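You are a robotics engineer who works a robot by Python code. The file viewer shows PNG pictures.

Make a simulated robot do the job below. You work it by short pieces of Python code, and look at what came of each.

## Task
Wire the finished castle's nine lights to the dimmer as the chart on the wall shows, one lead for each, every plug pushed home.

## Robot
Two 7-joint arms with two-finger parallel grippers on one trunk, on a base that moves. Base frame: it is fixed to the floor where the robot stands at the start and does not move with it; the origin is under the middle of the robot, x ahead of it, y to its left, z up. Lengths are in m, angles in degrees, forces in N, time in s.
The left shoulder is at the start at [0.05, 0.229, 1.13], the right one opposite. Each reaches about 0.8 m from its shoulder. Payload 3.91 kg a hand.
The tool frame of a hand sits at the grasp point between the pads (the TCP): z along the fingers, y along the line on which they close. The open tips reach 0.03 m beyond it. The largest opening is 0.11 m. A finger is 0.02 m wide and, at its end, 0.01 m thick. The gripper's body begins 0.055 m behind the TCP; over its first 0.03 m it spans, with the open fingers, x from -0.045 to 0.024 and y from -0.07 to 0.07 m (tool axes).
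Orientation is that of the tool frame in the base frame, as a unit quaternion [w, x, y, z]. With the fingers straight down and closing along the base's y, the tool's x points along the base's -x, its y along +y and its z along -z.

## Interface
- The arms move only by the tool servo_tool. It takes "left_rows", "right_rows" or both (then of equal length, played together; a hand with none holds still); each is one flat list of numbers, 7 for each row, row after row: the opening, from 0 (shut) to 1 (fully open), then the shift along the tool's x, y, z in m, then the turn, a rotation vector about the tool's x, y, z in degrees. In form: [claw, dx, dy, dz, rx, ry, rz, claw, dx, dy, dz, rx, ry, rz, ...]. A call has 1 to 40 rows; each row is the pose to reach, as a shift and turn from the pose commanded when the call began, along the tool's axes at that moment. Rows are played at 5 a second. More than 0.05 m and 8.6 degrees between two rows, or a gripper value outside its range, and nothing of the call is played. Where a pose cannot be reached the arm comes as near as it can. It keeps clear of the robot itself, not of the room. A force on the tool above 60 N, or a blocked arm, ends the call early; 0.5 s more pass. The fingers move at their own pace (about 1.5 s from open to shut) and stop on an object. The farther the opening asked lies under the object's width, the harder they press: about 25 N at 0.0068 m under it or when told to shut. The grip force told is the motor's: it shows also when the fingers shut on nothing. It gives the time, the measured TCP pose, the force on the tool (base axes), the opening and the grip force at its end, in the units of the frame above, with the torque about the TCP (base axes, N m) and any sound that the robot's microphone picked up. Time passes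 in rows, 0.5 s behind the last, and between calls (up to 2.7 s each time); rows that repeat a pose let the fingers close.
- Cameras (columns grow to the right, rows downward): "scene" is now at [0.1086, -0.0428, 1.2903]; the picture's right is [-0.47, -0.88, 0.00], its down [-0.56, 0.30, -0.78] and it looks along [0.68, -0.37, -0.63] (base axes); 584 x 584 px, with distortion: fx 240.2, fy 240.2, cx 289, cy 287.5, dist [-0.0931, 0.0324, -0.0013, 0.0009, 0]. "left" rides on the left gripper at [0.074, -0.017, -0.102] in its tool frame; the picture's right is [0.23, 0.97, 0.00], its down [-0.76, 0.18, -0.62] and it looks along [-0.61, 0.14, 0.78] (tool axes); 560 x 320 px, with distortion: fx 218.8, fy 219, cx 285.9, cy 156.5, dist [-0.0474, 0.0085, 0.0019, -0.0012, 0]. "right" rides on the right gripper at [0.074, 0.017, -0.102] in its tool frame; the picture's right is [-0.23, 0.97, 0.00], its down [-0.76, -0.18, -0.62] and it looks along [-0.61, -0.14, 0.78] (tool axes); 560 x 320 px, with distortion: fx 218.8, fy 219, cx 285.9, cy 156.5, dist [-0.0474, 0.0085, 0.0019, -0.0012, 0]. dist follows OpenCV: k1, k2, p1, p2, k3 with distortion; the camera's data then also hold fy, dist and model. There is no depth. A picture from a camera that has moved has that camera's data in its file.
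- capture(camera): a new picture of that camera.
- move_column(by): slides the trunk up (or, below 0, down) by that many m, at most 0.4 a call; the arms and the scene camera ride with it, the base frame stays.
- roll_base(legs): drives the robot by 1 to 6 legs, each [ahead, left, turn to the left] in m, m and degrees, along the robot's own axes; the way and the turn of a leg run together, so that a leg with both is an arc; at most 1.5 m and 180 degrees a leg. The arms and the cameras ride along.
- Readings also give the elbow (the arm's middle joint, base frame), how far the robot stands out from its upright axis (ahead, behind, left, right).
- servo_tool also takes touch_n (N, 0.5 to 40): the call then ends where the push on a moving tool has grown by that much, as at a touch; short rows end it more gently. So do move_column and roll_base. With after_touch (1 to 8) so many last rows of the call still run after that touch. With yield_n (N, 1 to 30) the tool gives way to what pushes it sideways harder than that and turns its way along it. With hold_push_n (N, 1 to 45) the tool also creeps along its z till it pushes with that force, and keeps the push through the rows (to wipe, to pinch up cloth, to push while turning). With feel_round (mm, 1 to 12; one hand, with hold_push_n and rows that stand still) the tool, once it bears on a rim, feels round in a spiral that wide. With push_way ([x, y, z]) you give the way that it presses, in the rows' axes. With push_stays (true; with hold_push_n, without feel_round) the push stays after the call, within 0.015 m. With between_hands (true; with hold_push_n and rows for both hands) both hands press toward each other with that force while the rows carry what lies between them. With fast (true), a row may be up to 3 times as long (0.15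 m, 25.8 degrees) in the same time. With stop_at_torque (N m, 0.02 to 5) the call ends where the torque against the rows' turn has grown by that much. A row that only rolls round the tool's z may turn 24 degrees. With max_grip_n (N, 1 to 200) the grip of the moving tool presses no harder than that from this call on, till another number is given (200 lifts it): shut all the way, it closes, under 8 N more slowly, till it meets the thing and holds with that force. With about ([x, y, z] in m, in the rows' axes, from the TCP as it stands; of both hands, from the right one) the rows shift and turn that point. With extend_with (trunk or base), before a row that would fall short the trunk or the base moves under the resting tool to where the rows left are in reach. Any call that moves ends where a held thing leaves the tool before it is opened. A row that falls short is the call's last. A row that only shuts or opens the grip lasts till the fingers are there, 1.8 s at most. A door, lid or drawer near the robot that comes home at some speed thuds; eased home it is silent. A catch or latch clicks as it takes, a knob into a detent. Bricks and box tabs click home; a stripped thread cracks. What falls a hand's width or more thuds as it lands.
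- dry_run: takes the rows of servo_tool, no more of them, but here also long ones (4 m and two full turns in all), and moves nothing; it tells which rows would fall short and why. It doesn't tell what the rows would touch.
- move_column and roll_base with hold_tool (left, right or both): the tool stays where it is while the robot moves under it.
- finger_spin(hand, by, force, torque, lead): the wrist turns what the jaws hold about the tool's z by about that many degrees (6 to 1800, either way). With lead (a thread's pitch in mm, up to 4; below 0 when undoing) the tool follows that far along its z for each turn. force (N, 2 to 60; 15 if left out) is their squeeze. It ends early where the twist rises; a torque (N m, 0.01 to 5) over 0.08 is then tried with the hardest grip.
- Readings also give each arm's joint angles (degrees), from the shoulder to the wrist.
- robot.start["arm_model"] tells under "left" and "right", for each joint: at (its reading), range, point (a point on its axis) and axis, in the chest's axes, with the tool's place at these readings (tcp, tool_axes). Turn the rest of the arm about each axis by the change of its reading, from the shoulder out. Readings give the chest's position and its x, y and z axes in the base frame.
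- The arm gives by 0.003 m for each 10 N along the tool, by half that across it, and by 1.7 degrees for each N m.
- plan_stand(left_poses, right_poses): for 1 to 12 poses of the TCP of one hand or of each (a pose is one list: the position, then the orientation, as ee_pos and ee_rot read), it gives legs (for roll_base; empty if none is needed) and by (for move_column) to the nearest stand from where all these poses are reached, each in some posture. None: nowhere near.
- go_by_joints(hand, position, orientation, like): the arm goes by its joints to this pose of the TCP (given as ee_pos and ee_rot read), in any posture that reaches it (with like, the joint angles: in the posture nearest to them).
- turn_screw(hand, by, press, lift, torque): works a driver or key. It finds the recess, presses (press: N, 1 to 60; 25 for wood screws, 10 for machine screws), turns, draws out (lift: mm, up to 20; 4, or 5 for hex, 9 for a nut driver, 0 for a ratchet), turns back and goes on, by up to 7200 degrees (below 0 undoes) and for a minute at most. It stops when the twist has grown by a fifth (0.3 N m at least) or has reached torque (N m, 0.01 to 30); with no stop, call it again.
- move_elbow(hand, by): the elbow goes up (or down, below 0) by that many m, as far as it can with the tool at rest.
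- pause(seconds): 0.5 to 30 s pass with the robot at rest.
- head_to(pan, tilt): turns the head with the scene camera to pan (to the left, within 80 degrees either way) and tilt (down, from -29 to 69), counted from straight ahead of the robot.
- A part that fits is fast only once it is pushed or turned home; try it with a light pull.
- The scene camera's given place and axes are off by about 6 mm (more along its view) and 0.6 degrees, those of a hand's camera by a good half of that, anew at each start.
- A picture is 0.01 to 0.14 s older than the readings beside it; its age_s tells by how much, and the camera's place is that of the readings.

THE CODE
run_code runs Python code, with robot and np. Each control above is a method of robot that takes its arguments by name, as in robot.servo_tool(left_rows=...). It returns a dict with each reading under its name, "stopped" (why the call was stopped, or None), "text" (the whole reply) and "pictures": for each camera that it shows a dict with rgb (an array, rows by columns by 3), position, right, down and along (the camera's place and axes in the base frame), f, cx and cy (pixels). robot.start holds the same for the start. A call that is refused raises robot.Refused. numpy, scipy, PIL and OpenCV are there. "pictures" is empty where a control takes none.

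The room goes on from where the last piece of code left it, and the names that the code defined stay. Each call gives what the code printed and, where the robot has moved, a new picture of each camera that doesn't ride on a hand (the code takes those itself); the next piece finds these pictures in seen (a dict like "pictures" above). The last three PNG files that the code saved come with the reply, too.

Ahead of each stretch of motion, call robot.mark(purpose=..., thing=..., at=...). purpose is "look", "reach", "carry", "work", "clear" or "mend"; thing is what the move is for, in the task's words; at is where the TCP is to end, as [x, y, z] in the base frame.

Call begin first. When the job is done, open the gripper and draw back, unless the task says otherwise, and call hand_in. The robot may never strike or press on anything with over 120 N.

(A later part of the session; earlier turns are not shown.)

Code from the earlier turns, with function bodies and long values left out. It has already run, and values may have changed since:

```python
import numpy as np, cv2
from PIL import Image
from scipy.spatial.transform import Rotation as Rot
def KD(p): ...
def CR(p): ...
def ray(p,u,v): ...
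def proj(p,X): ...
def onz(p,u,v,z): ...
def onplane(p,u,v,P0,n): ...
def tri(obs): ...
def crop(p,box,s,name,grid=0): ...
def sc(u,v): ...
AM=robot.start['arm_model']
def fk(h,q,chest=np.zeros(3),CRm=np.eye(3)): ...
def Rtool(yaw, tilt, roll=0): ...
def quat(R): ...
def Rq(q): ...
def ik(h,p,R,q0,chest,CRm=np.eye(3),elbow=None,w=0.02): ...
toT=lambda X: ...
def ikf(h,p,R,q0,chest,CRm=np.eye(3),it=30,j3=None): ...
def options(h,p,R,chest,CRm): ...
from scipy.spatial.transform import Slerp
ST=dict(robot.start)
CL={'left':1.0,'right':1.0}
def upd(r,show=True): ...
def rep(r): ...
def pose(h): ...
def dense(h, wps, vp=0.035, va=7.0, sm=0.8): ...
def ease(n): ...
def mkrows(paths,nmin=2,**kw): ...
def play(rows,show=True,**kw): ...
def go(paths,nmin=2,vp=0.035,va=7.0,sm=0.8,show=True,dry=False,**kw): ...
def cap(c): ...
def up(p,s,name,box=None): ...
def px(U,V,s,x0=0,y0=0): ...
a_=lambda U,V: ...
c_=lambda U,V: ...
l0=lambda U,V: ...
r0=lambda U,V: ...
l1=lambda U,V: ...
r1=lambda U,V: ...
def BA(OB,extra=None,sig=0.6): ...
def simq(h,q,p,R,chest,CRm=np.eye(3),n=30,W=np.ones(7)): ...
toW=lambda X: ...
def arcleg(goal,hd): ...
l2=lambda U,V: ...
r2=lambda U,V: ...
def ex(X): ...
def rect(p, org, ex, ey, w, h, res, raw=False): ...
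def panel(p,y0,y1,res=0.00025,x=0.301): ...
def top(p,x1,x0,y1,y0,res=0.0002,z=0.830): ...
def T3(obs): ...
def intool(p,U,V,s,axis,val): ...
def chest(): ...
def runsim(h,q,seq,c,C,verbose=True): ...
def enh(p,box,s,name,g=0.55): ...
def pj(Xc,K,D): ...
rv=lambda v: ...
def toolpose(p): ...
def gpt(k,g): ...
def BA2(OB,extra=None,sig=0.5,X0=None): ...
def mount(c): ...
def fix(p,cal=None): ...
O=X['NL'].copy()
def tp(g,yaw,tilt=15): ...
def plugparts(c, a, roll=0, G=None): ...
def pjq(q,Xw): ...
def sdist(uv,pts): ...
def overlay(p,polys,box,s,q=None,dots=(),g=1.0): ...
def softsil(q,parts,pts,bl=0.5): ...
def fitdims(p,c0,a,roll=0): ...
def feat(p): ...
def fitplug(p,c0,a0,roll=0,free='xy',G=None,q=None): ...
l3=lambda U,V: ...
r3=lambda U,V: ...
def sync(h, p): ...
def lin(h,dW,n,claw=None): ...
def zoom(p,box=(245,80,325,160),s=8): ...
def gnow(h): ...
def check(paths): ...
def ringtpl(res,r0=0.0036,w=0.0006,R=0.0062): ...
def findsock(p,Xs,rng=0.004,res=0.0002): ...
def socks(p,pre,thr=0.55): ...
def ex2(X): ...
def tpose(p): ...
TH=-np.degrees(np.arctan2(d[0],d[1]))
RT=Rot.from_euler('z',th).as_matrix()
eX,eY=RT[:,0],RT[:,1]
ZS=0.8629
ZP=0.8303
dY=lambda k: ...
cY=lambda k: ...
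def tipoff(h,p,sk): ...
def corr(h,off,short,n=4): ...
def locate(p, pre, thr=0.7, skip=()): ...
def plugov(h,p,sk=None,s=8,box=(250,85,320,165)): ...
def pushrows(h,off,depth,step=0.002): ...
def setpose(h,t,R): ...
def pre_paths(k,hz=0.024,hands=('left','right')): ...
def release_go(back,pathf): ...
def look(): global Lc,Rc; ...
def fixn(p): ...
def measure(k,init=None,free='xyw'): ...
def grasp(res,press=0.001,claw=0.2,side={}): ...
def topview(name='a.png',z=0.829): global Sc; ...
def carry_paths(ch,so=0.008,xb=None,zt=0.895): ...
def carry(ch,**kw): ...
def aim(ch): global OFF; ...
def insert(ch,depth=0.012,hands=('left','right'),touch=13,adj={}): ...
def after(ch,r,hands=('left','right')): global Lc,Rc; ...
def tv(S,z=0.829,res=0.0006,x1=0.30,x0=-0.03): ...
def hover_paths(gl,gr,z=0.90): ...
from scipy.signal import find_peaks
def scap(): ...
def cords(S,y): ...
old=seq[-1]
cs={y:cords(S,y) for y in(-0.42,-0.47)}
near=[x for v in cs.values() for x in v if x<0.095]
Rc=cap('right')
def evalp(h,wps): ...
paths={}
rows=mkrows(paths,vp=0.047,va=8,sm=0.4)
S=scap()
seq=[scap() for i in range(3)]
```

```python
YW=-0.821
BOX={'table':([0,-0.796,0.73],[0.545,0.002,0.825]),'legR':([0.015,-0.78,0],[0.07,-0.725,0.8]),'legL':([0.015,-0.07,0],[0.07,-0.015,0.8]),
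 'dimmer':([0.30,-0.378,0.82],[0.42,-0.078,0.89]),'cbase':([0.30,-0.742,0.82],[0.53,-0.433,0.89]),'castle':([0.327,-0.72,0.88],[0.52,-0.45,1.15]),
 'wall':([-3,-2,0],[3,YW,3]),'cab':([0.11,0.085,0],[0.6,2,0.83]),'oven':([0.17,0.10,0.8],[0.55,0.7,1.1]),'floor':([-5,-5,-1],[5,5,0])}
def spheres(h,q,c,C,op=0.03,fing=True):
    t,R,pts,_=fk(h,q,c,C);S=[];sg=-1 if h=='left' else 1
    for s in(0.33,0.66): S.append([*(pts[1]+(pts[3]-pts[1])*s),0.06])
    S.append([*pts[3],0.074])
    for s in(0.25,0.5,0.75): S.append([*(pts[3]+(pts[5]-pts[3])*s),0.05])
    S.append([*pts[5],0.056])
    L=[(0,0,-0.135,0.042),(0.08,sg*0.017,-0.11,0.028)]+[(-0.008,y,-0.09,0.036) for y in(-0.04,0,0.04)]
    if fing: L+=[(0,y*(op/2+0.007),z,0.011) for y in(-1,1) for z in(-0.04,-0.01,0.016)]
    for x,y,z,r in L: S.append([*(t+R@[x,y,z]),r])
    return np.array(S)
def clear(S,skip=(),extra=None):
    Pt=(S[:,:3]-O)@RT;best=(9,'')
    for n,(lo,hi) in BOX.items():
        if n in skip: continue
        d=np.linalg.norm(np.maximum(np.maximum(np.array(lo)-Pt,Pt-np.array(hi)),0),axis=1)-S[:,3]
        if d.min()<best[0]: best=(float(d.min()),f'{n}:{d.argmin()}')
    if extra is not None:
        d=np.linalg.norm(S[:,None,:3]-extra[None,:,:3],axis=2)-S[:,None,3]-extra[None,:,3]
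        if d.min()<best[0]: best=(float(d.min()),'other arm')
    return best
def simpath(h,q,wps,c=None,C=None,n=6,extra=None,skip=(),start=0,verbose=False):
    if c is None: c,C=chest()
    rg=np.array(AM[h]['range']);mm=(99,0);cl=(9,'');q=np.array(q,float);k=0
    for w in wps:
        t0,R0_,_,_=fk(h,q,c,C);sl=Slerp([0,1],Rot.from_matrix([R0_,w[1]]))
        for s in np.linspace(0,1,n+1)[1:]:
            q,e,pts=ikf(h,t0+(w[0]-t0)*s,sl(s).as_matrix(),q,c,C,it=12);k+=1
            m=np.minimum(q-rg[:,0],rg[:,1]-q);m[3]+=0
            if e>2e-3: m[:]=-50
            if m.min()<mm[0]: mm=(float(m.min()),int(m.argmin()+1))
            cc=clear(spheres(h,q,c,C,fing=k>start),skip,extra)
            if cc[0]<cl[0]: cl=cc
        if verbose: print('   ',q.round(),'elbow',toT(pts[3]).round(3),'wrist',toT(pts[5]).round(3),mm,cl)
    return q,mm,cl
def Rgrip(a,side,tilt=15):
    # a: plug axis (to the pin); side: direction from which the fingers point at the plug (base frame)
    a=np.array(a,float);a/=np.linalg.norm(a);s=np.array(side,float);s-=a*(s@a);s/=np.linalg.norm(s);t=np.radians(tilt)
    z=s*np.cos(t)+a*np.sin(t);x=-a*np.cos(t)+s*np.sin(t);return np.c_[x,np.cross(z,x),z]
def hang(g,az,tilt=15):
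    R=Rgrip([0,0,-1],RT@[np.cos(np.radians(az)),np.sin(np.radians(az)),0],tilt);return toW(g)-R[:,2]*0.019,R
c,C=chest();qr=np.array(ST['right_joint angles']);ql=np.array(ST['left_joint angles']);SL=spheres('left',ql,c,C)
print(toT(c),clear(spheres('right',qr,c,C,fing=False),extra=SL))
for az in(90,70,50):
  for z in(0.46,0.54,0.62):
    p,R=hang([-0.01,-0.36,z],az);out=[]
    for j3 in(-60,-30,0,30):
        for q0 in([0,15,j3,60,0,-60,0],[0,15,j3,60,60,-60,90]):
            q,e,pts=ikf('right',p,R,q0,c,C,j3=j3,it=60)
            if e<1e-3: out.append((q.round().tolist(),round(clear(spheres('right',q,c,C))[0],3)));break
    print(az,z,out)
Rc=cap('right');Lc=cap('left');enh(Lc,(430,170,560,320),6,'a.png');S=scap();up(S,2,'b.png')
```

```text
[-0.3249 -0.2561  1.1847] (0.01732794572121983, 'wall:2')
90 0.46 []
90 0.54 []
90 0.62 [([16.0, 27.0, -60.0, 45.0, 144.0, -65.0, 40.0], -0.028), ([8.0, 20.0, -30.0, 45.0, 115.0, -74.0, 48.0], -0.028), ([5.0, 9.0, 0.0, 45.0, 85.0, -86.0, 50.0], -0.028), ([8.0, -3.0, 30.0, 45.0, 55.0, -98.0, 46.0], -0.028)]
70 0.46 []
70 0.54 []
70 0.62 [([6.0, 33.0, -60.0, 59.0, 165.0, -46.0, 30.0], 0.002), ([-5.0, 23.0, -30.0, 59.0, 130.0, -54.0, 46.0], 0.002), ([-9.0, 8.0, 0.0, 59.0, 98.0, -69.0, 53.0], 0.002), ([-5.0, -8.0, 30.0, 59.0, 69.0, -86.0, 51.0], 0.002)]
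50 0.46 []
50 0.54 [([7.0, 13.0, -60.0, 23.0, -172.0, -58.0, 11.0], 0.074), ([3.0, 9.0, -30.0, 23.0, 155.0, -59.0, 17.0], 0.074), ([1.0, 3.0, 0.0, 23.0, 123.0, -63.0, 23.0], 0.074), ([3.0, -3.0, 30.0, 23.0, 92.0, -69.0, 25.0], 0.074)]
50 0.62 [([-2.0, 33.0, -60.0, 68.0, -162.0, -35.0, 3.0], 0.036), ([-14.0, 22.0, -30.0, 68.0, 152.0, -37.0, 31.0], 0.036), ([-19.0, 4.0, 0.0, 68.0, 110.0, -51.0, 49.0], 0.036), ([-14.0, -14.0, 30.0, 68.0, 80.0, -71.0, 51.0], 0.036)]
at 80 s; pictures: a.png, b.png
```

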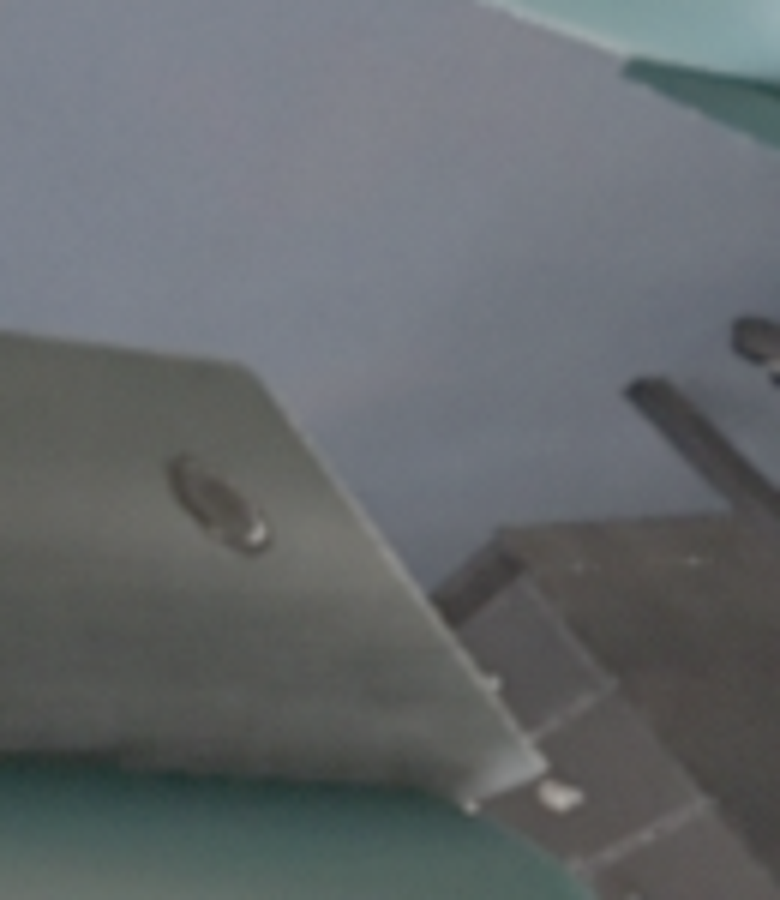

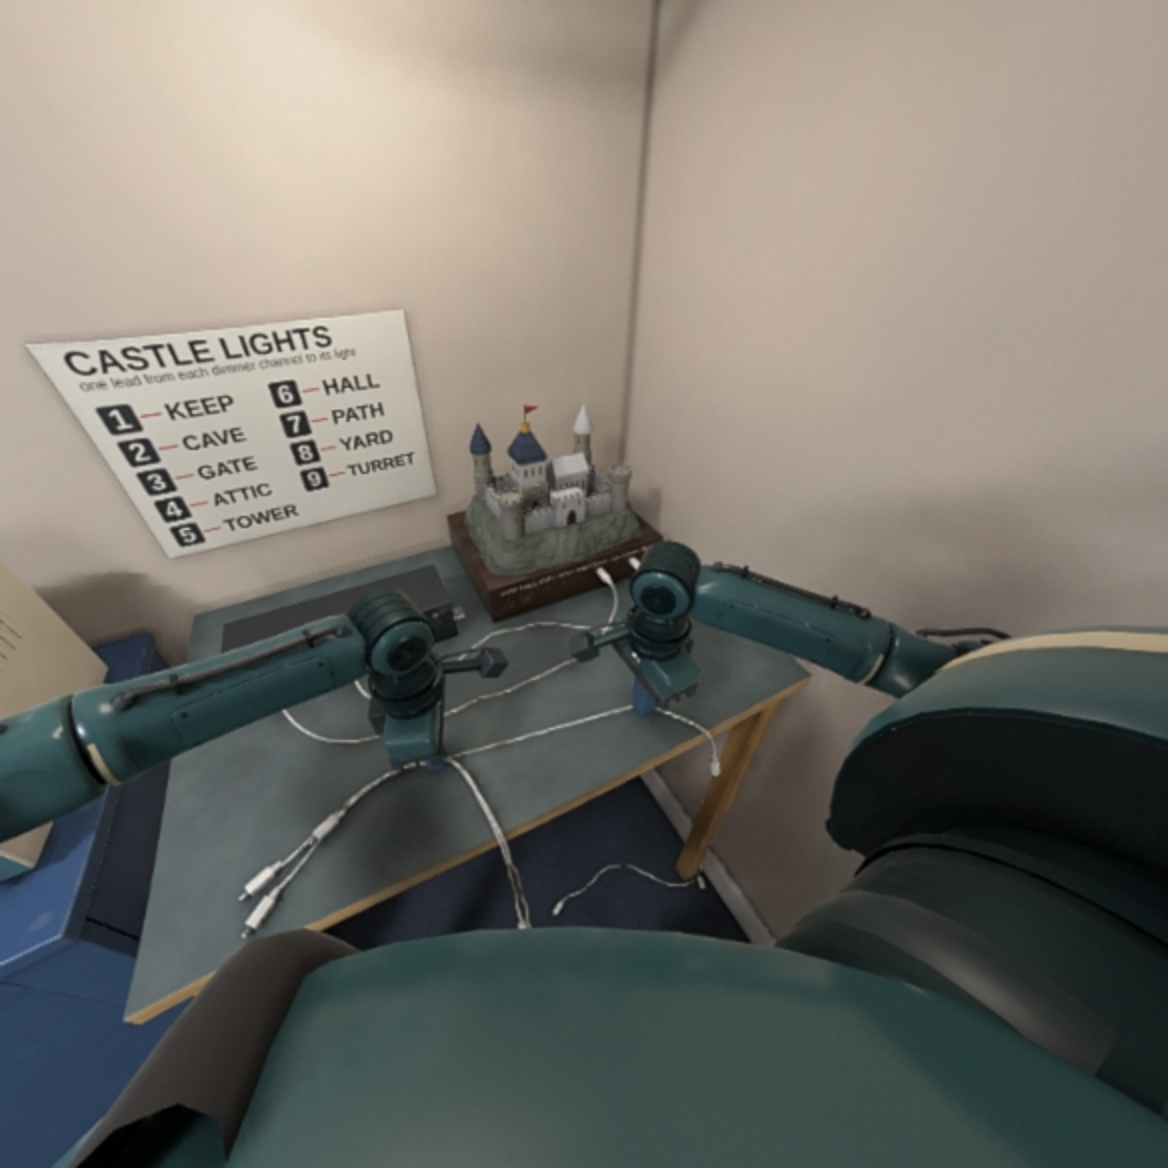

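```python
q=fix(S)
for nm,uv in dict(boot=(715,760),tip=(717,778),edge=(712,735)).items(): print(nm,toT(onplane(q,*px(*uv,2),toW([-0.012,0,0]),eX)))
pr,Rr=pose('right');pl,Rl=pose('left');print(toT(pr),toT(pl))
CL['left']=0;CL['right']=0
setpose('right',np.r_[pr[:2],0.8509],Rr)
Rf=Rtool(-90+TH,0);zf=0.8503
g=toT(pr)
w=[(toW([g[0]-0.005,g[1],zf]),Rf,0,0.004),(toW([g[0]+0.01,g[1]-0.012,zf]),Rf,0,0.01),(toW([0.145,-0.605,zf]),Rf,0,0.016)]
print(simpath('right',ST['right_joint angles'],w,skip=('table',)))
rows=mkrows({'right':w},sm=0.3);n=len(rows['right'])
rows['left']=np.repeat(lin('left',[0,0,-0.0012],1),n,0)
robot.mark(purpose='mend',thing='lead hanging over the edge',at=list(w[-1][0]))
play(rows);setpose('right',*w[-1][:2])
Rc=cap('right');up(Rc,2.5,'a.png');S=scap();up(S,4,'b.png',(90,260,420,480))
```

```text
boot [-0.012  -0.6237  0.7577]
tip [-0.012  -0.6453  0.6893]
edge [-0.012  -0.5983  0.837 ]
[ 0.0631 -0.5468  0.8525] [ 0.113  -0.2923  0.8529]
(array([ 35.2103,  49.7644, -36.8726,  90.5873,  58.0751, -95.2991, 114.1016]), (18.94727118911169, 6), (0.01669999450301092, 'wall:2'))
t 83.2 stopped: None
  extra {"left joints allow a turn about the tool's z of": [320.0, -60.0], "right joints allow a turn about the tool's z of": [80.0, -290.0]}
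  left [0.5685, -0.2599, 0.8529] F [-0.2, -4.2, 2.6] op 0.0022 25.0 q [ 74.   6. -95.  81.  75. -80. 147.] elb [0.5079, 0.03, 1.0954]
  right [0.5613, -0.5715, 0.8517] F [-3.6, 8.2, 8.5] op 0.0001 19.5 q [ 35.  50. -36.  91.  59. -96. 114.] elb [0.2725, -0.6482, 1.021]
at 84 s; pictures: scene, a.png, b.png
```

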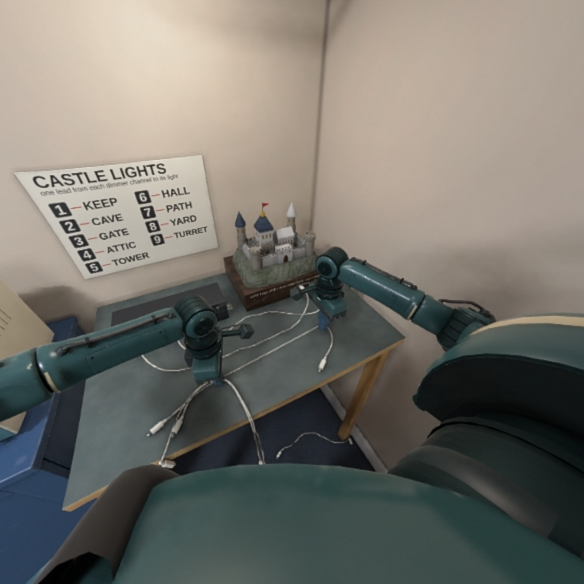

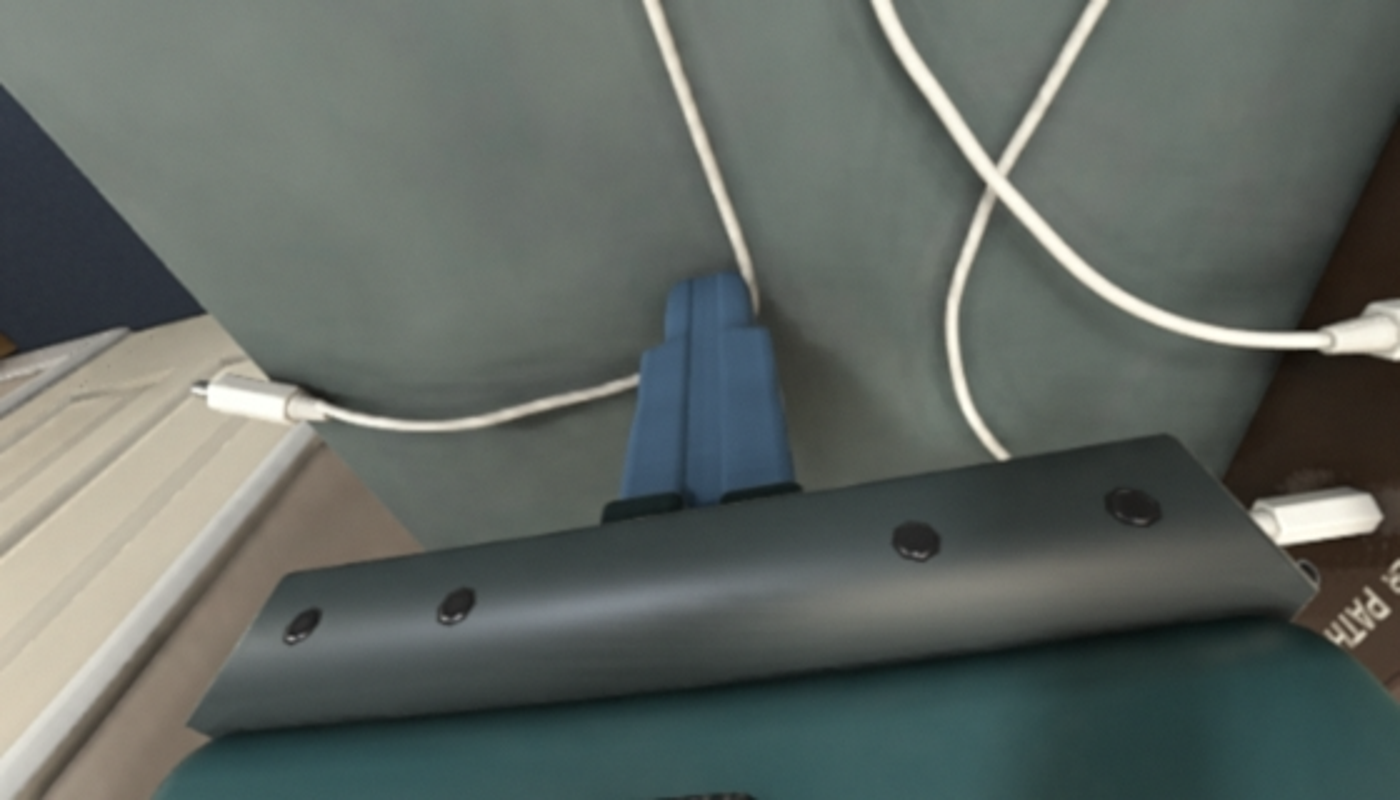

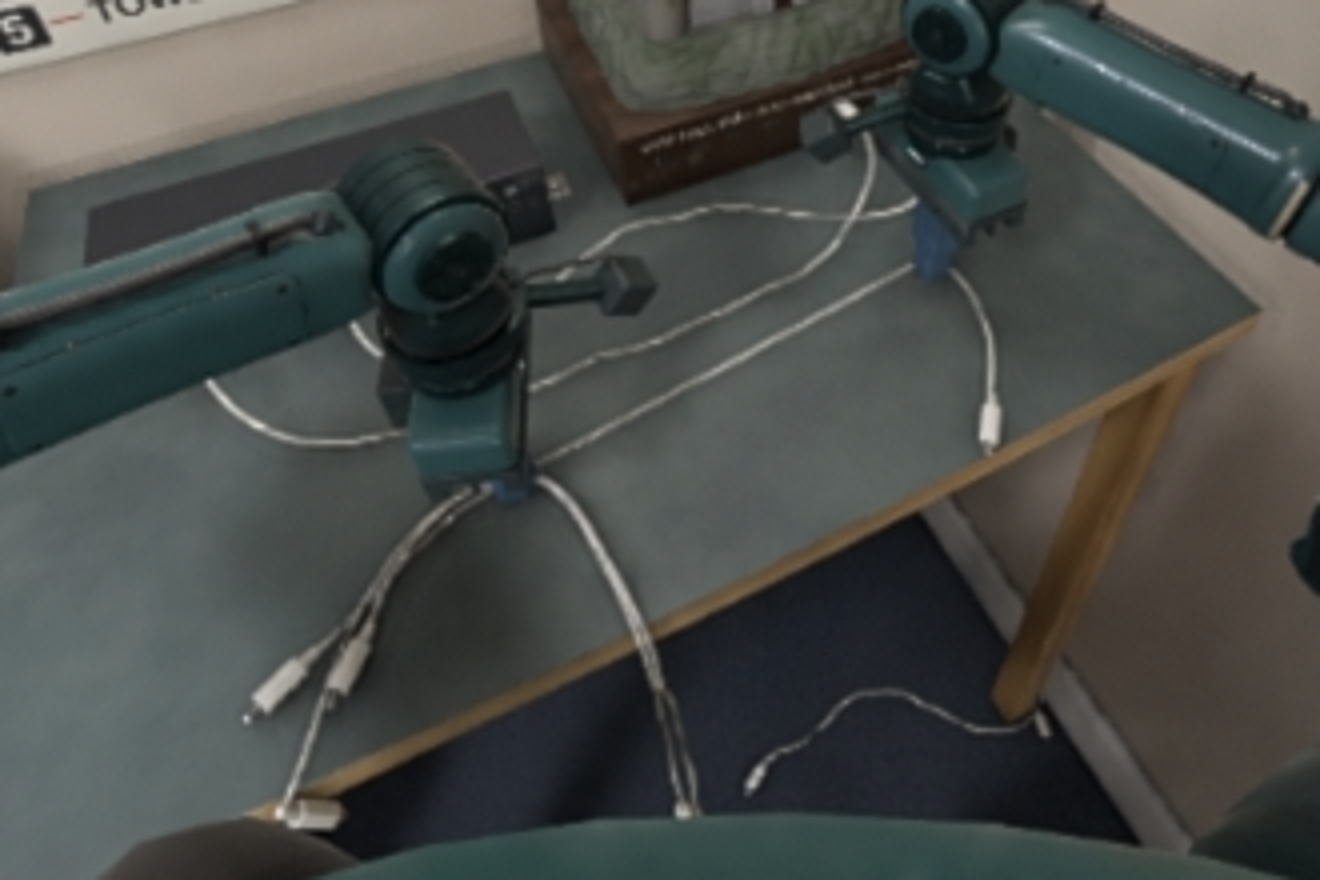

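```python
def rowsfrom(h,wps):
    p0,R0_=pose(h);return np.array([[w[2],*((w[0]-p0)@R0_),*np.degrees(Rot.from_matrix(R0_.T@w[1]).as_rotvec())] for w in wps])
pc=toW([0.145,-0.605,0.8493]);setpose('right',pc,Rf)
def rolled(x,y,z,ro):
    R=rv(eY*np.radians(-ro))@Rf;tip=toW([x,y,z-0.0252]);return tip-R[:,2]*0.0252,R
w=[(pc,Rf,0.11),(*rolled(0.143,-0.603,0.8530,6),0.36),(*rolled(0.143,-0.603,0.8530,6),0.36),(*rolled(0.146,-0.603,0.8530,6),0.36),(*rolled(0.146,-0.603,0.8510,0),0.36),(*rolled(0.146,-0.603,0.8510,0),0.065)]
print(simpath('right',ST['right_joint angles'],w,skip=('table',),n=1))
robot.mark(purpose='mend',thing='lead by its cord',at=list(w[-1][0]))
play({'right':rowsfrom('right',w)});setpose('right',*w[-1][:2])
Rc=cap('right');up(Rc,2.5,'a.png');S=scap();up(S,4,'b.png',(90,260,420,480))
```

```text
(array([ 35.4452,  49.2354, -36.5951,  90.3502,  57.7919, -95.8403, 114.0269]), (19.15973264264882, 6), (0.024905208605496457, 'wall:2'))
t 88.4 stopped: None
  extra {"right joints allow a turn about the tool's z of": [80.0, -290.0]}
  left [0.5688, -0.2595, 0.8528] F [0.1, -2.2, 3.7] op 0.0022 24.7 q [ 74.   6. -95.  81.  75. -80. 147.] elb [0.5079, 0.03, 1.0954]
  right [0.5627, -0.5745, 0.8526] F [-0.9, -0.9, 3.8] op 0.007 0.1 q [ 35.  49. -36.  90.  58. -97. 114.] elb [0.2727, -0.6457, 1.0198]
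at 90 s; pictures: scene, a.png, b.png
```

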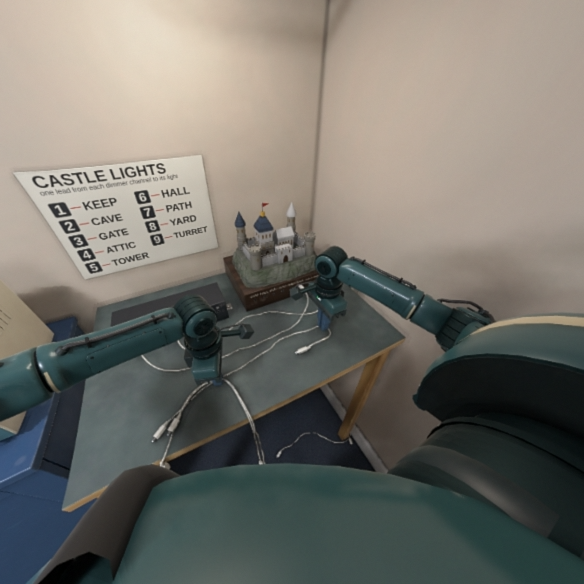

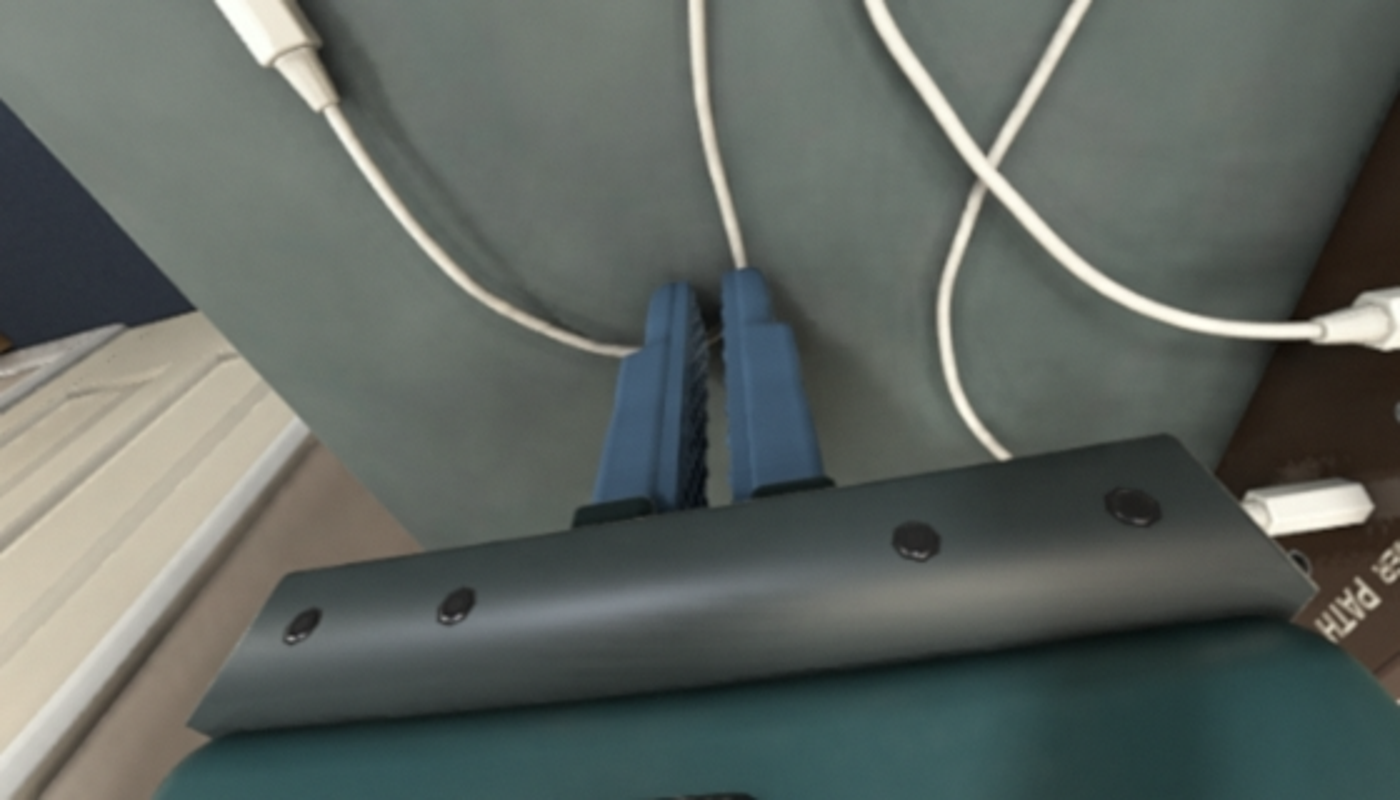

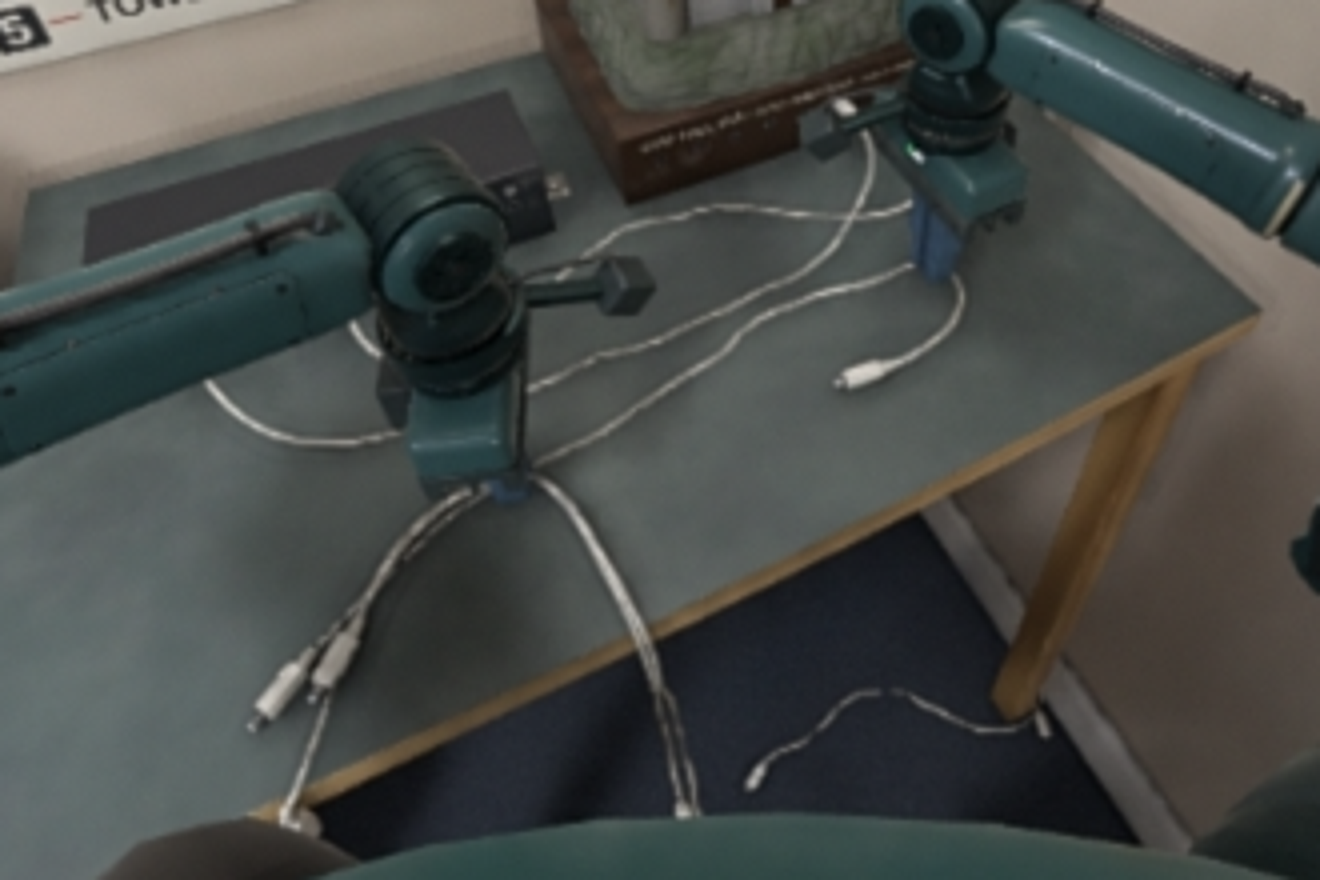

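```python
q=fix(Rc);pts=np.array([toT(onz(q,*px(*uv,2.5),0.827)) for uv in[(697,0),(712,150),(742,268),(738,325),(715,343),(640,352),(560,335),(480,293),(400,215),(330,108)]])
print(pts[:,:2].round(4),np.cumsum(np.linalg.norm(np.diff(pts,axis=0),axis=1)));print(toT(toolpose(Rc)[0]))
xc=pts[2][0]-0.001
w=[(*rolled(0.146,-0.603,0.8600,4),0.065),(*rolled(xc,-0.600,0.8600,4),0.40),(*rolled(xc,-0.598,0.8555,2),0.40),(*rolled(xc,-0.597,0.8490,0),0.40),(*rolled(xc,-0.597,0.8490,0),0.40),(*rolled(xc,-0.597,0.8490,0),0.075)]
play({'right':rowsfrom('right',w)});setpose('right',*w[-1][:2])
Rc=cap('right');up(Rc,2.5,'a.png')
```

```text
[[ 0.1577 -0.5388]
 [ 0.1541 -0.566 ]
 [ 0.1548 -0.595 ]
 [ 0.1504 -0.611 ]
 [ 0.1431 -0.6151]
 [ 0.1223 -0.6132]
 [ 0.103  -0.6028]
 [ 0.0881 -0.586 ]
 [ 0.0797 -0.5626]
 [ 0.0783 -0.5383]] [0.0275 0.0564 0.073  0.0814 0.1023 0.1242 0.1467 0.1715 0.1959]
[ 0.1457 -0.605   0.8516]
t 94.8 stopped: None
  extra {'left_mean force': [-0.71, -1.29, 3.63], 'right_mean force': [-2.57, -0.92, 8.21], "right joints allow a turn about the tool's z of": [80.0, -290.0]}
  left [0.5687, -0.2593, 0.8528] F [-0.4, -1.6, 3.2] op 0.0022 24.5 q [ 74.   6. -95.  81.  75. -80. 147.] elb [0.5079, 0.03, 1.0954]
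  right [0.5708, -0.5709, 0.8523] F [-4.8, 0.5, 7.8] op 0.0096 3.7 q [ 37.  48. -37.  89.  57. -98. 114.] elb [0.2834, -0.6381, 1.0176]
at 95 s; pictures: scene, a.png
```

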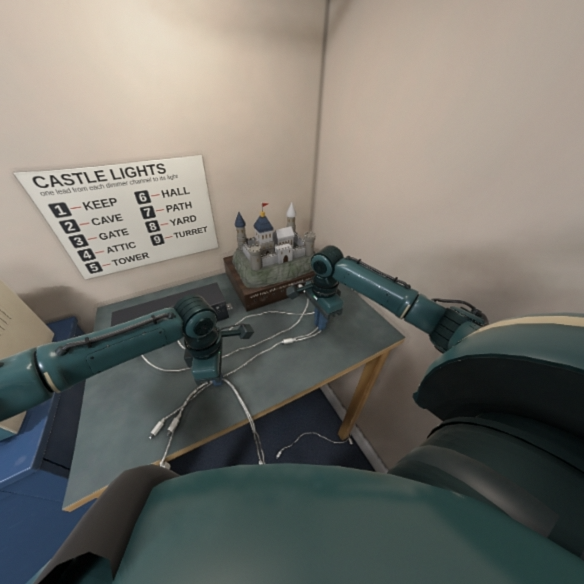

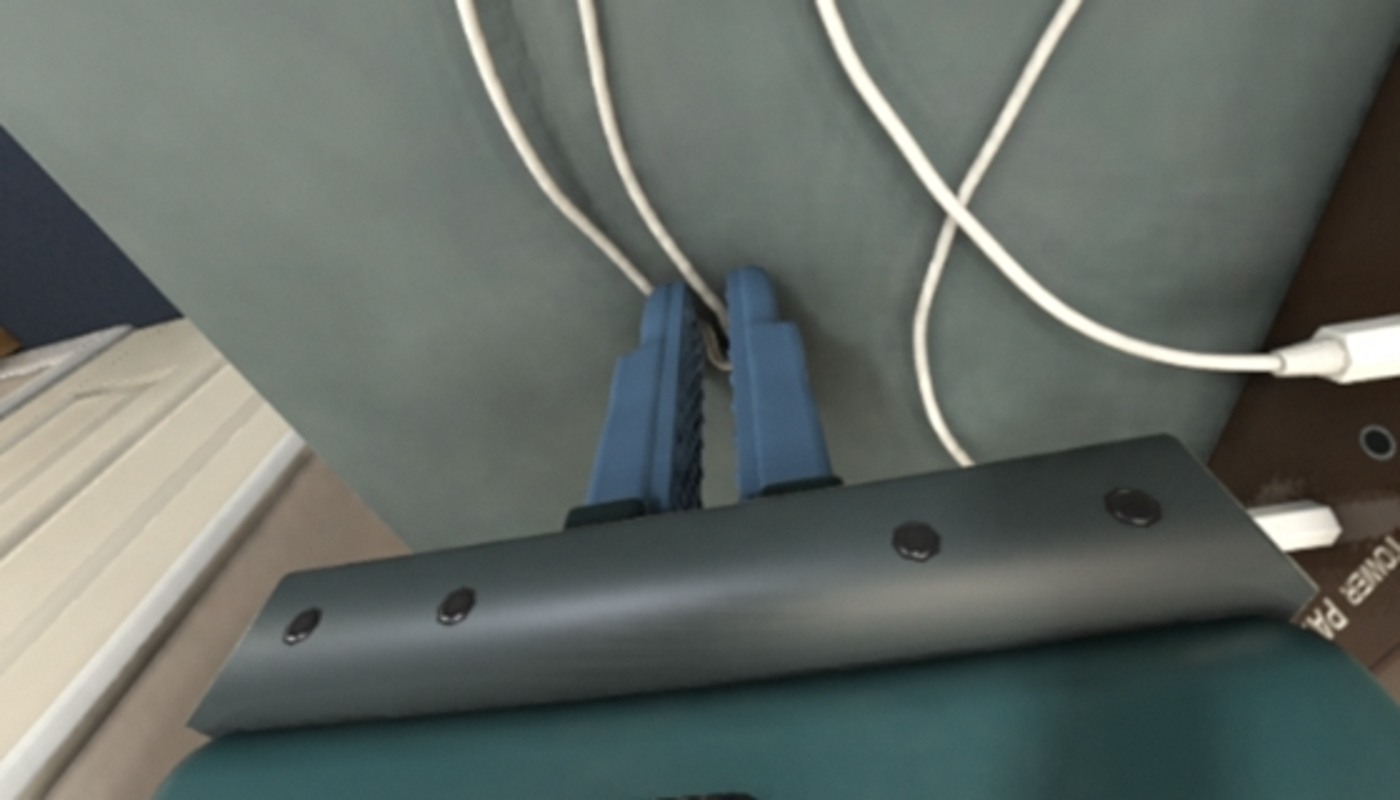

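```python
S=scap();q=fix(S);up(S,4,'b.png',(90,260,420,480))
for nm,uv in dict(edge=(252,428),bootA=(261,461)).items(): print(nm,toT(onplane(q,*uv,toW([-0.008,0,0]),eX)))
def stand(x,y,hd,z): return toW([x,y,z]),rv([0,0,np.radians(hd+TH)])
def sols(h,p,R,c,C,j3s=range(-130,61,20),seeds=None,extra=None,skip=()):
    out=[];rg=np.array(AM[h]['range'])
    for j3 in j3s:
        for q0 in seeds or ([40,25,j3,70,50,-70,40],[0,15,j3,60,100,-60,40]):
            q,e,pts=ikf(h,p,R,q0,c,C,j3=j3,it=50)
            if e<1e-3 and np.minimum(q-rg[:,0],rg[:,1]-q).min()>2:
                out.append((q,np.minimum(q-rg[:,0],rg[:,1]-q).min(),clear(spheres(h,q,c,C,fing=False),skip,extra)[0]));break
    return out
def brief(o): return ' '.join(f'{a[0][2]:.0f}:{a[1]:.0f}/{a[2]*100:.0f}' for a in o)
for st in[(-0.325,-0.256,0,1.03),(-0.38,-0.19,0,1.03),(-0.38,-0.19,0,0.95)]:
    c,C=stand(*st);print(st)
    print(' left pin',brief(sols('left',*pose('left'),c,C,seeds=[[74,6,-95,81,75,-80,147]])))
    for tl in(15,30):
        print(' low',tl,brief(sols('right',*hang([-0.01,-0.33,0.45],55,tl),c,C)))
        print(' c3',tl,brief(sols('right',*tp([0.287,cY(3),ZS],0,tl),c,C)))
```

```text
edge [-0.008  -0.3263  0.7836]
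bootA [-0.008  -0.3287  0.5215]
(-0.325, -0.256, 0, 1.03)
 left pin -130:17/8 -110:25/8 -90:22/8 -70:8/6
 low 15 -130:17/5 -30:22/15 -10:30/15 10:19/15 30:8/15
 c3 15 -130:17/3 -110:37/3 -90:34/3 -70:25/3 -50:15/3 -30:6/2 30:4/1
 low 30 -130:17/3 -50:21/12 -30:43/12 -10:30/12 10:14/12
 c3 30 -130:17/5 -110:37/5 -90:46/4 -70:37/5 -50:28/5 -30:18/1 -10:9/-3 10:7/-4 30:3/-2
(-0.38, -0.19, 0, 1.03)
 left pin -130:7/8 -110:13/8 -90:15/8 -70:13/8
 low 15 -130:17/10 -30:20/15 -10:36/15 10:27/15 30:18/15 50:12/15
 c3 15 -130:17/3 -110:37/3 -90:36/3 -70:29/3 -50:22/3 -30:17/3 -10:13/3 10:11/3 30:14/3 50:15/3
 low 30 -130:17/8 -50:18/12 -30:48/12 -10:37/12 10:24/12 30:12/12 50:3/12
 c3 30 -130:17/5 -110:37/5 -90:50/5 -70:43/5 -50:34/5 -30:27/5 -10:20/2 10:17/1 30:18/1 50:8/5
(-0.38, -0.19, 0, 0.95)
 left pin -130:6/8 -110:12/8 -90:14/8 -70:9/6
 low 15 -130:17/8 -30:23/15 -10:42/15 10:26/15 30:12/15
 c3 15 -130:17/3 -110:34/3 -90:28/3 -70:22/3 -50:16/3 -30:11/3 -10:8/3 10:7/3 30:9/3 50:14/3
 low 30 -130:17/7 -50:40/12 -30:53/12 -10:43/12 10:24/12 30:6/12
 c3 30 -130:17/5 -110:37/5 -90:43/5 -70:35/5 -50:27/5 -30:19/1 -10:12/-1 10:10/-3 30:12/-2 50:9/1
at 98 s; pictures: b.png
```

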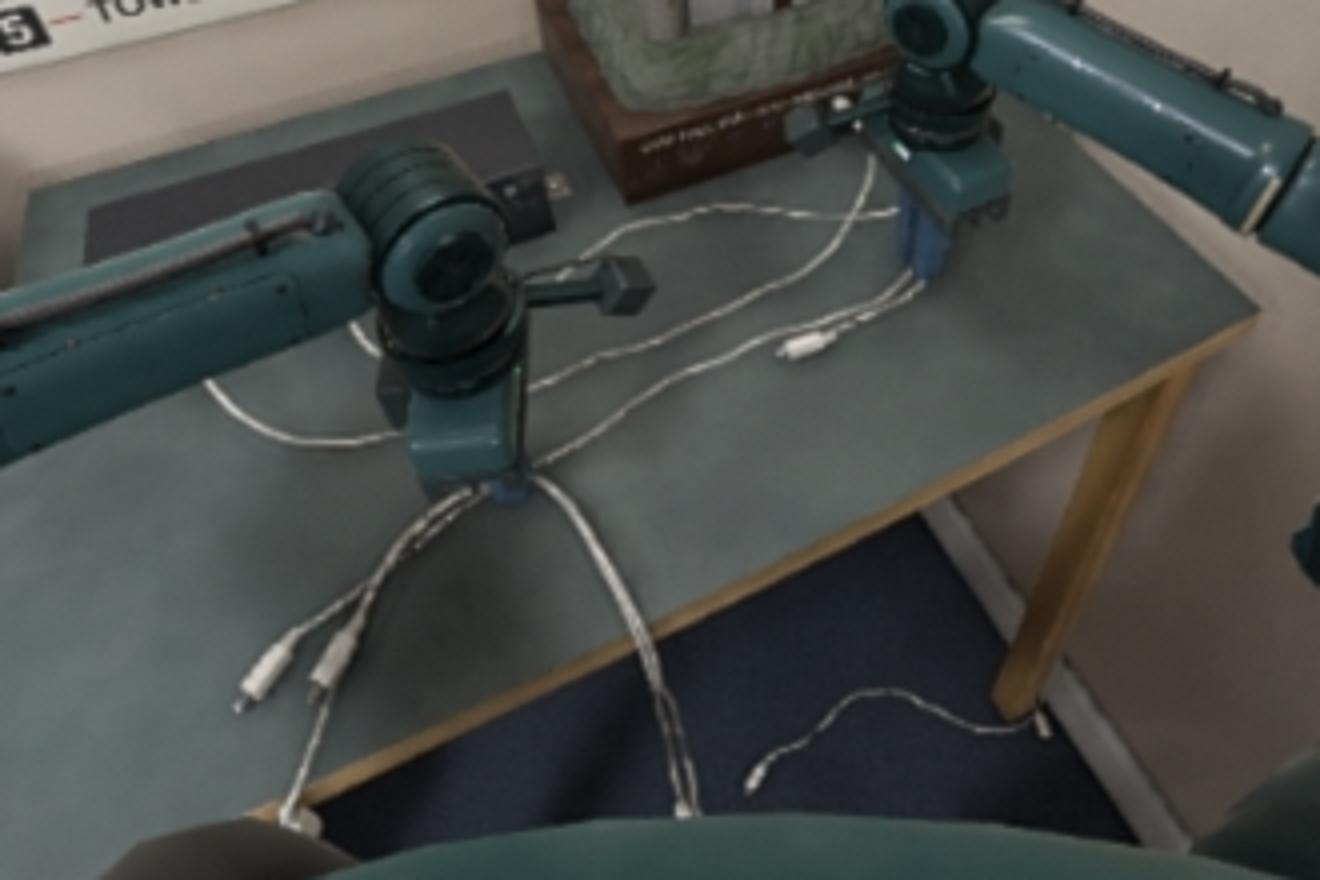

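```python
robot.mark(purpose='mend',thing='plug of the pinned lead',at=list(toW([0.14,-0.585,0.895])))
go({'right':[(toW([xc,-0.597,0.865]),Rf,0.2,0.012),(toW([0.145,-0.59,0.895]),Rf,0.3,0.02)]},sm=0.3)
seq=[scap() for i in range(4)]
Image.fromarray(np.vstack([np.hstack([top(p,0.27,-0.03,-0.33,-0.80,res=0.0007,z=0.829) for p in seq[i:i+2]]) for i in(0,2)])).save('a.png')
```

```text
t 100.5 stopped: None
  extra {"right joints allow a turn about the tool's z of": [60.0, -290.0]}
  left [0.5688, -0.2594, 0.8528] F [-1.1, -1.1, 4.6] op 0.0022 24.7 q [ 74.   6. -95.  81.  75. -80. 147.] elb [0.5079, 0.03, 1.0954]
  right [0.564, -0.5619, 0.8945] F [0.8, 0.1, -0.2] op 0.0328 0.1 q [  38.   49.  -34.   95.   60. -103.  117.] elb [0.2839, -0.6456, 1.0299]
at 102 s; pictures: scene, a.png
```

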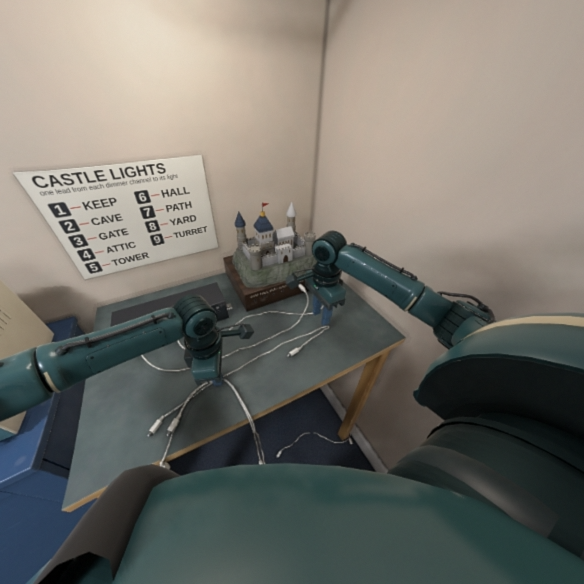

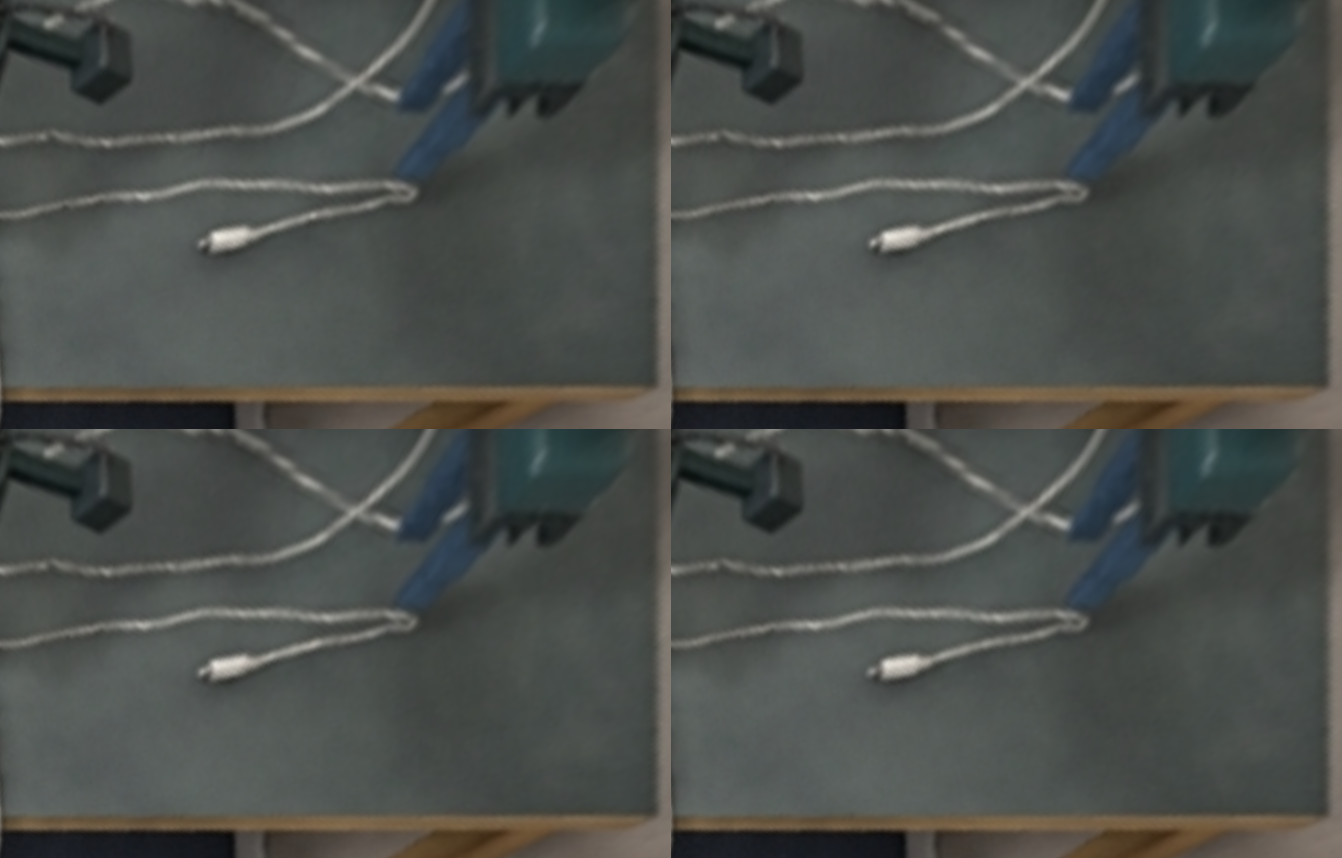

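```python
S=scap();cc,a,e=fitplug(S,toW([0.103,-0.491,ZP]),rv([0,0,np.radians(102)])@eX,free='xyw');g=toT(cc);yaw=np.degrees(np.arctan2(a@eY,a@eX));print(g,yaw,e)
if np.hypot(g[0]-0.103,g[1]+0.491)<0.01:
    a_t=np.array([np.cos(np.radians(yaw)),np.sin(np.radians(yaw)),0]);e_=g-a_t*0.0025+[0,0,0.024]
    w=[(*tp([0.135,-0.545,0.885],0,8),0.3),(*tp(e_+[0.004,-0.008,0.015],yaw-12,14),0.3),(*tp(e_,yaw),0.3,0.012)]
    c,C=chest();SL=spheres('left',np.array(ST['left_joint angles']),c,C)
    res=simpath('right',ST['right_joint angles'],w,extra=SL,verbose=True,skip=('table',))
    if res[1][0]>3 and res[2][0]>0.012:
        robot.mark(purpose='reach',thing='plug of the third lead',at=list(w[-1][0]))
        go({'right':w},va=8);Rc=cap('right');up(Rc,2.5,'a.png')
        q=fixn(Rc);cc,a,e=fitplug(Rc,cc,a,free='xyw',q=q);print(toT(cc),np.degrees(np.arctan2(a@eY,a@eX)),e)
        Image.fromarray(overlay(Rc,plugparts(cc,a),(225,45,345,165),7,q=q)).save('c.png')
```

```text
[ 0.1057 -0.4897  0.8303] 97.6038974914234 0.19567282531946584
    [ 43.  55. -47. 108.  62. -93.  41.] elbow [-0.129 -0.729  1.054] wrist [ 0.105 -0.545  1.095] (12.858431081331943, 6) (0.017794332908017865, 'wall:2')
    [ 44.  57. -52. 106.  77. -84. -45.] elbow [-0.132 -0.735  1.062] wrist [ 0.106 -0.551  1.075] (12.858431081331943, 6) (0.008161342086346293, 'wall:2')
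    [ 44.  55. -54. 104.  78. -84. -57.] elbow [-0.126 -0.728  1.055] wrist [ 0.113 -0.547  1.06 ] (12.858431081331943, 6) (0.008161342086346293, 'wall:2')
at 105 s; pictures: none, as the robot has not moved
```

```python
w=[(*tp([0.15,-0.515,0.878],0,4),0.3),(*tp(e_+[0.012,0.004,0.012],yaw-14,10),0.3),(*tp(e_,yaw),0.3,0.012)]
res=simpath('right',ST['right_joint angles'],w,extra=SL,verbose=True,skip=('table',))
if res[1][0]>3 and res[2][0]>0.012:
    robot.mark(purpose='reach',thing='plug of the third lead',at=list(w[-1][0]))
    go({'right':w},va=8);Rc=cap('right');up(Rc,2.5,'a.png')
    q=fixn(Rc);cc,a,e=fitplug(Rc,cc,a,free='xyw',q=q);print(toT(cc),np.degrees(np.arctan2(a@eY,a@eX)),e)
    Image.fromarray(overlay(Rc,plugparts(cc,a),(225,45,345,165),7,q=q)).save('c.png')
```

```text
[ 48.  47. -50. 101.  61. -98.  42.] elbow [-0.097 -0.701  1.043] wrist [ 0.135 -0.515  1.09 ] (12.419933957251203, 6) (0.03688168057795878, 'wall:2')
    [ 48.  53. -56. 105.  73. -87. -39.] elbow [-0.113 -0.722  1.058] wrist [ 0.114 -0.525  1.076] (12.419933957251203, 6) (0.02544619397084076, 'wall:2')
    [ 45.  55. -55. 104.  79. -83. -57.] elbow [-0.125 -0.73   1.059] wrist [ 0.113 -0.547  1.06 ] (12.419933957251203, 6) (0.017275156120316895, 'wall:2')
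DRY 26 right hand would fall short: row 25, 26 (row 25: joint 6, 7 at its end (1 is at the shoulder); short by 0.003 m and 69.0 degrees; another posture of the arm reaches the last pose; with extend_with the robot looks for a place from which the rows are in reach)
Traceback (most recent call last):
  File "code52", line 6, in <module>
    go({'right':w},va=8);Rc=cap('right');up(Rc,2.5,'a.png')
    ~~^^^^^^^^^^^^^^^^^^
  File "code8", line 54, in go
    raise RuntimeError('not in reach')
RuntimeError: not in reach
at 105 s; pictures: scene
```

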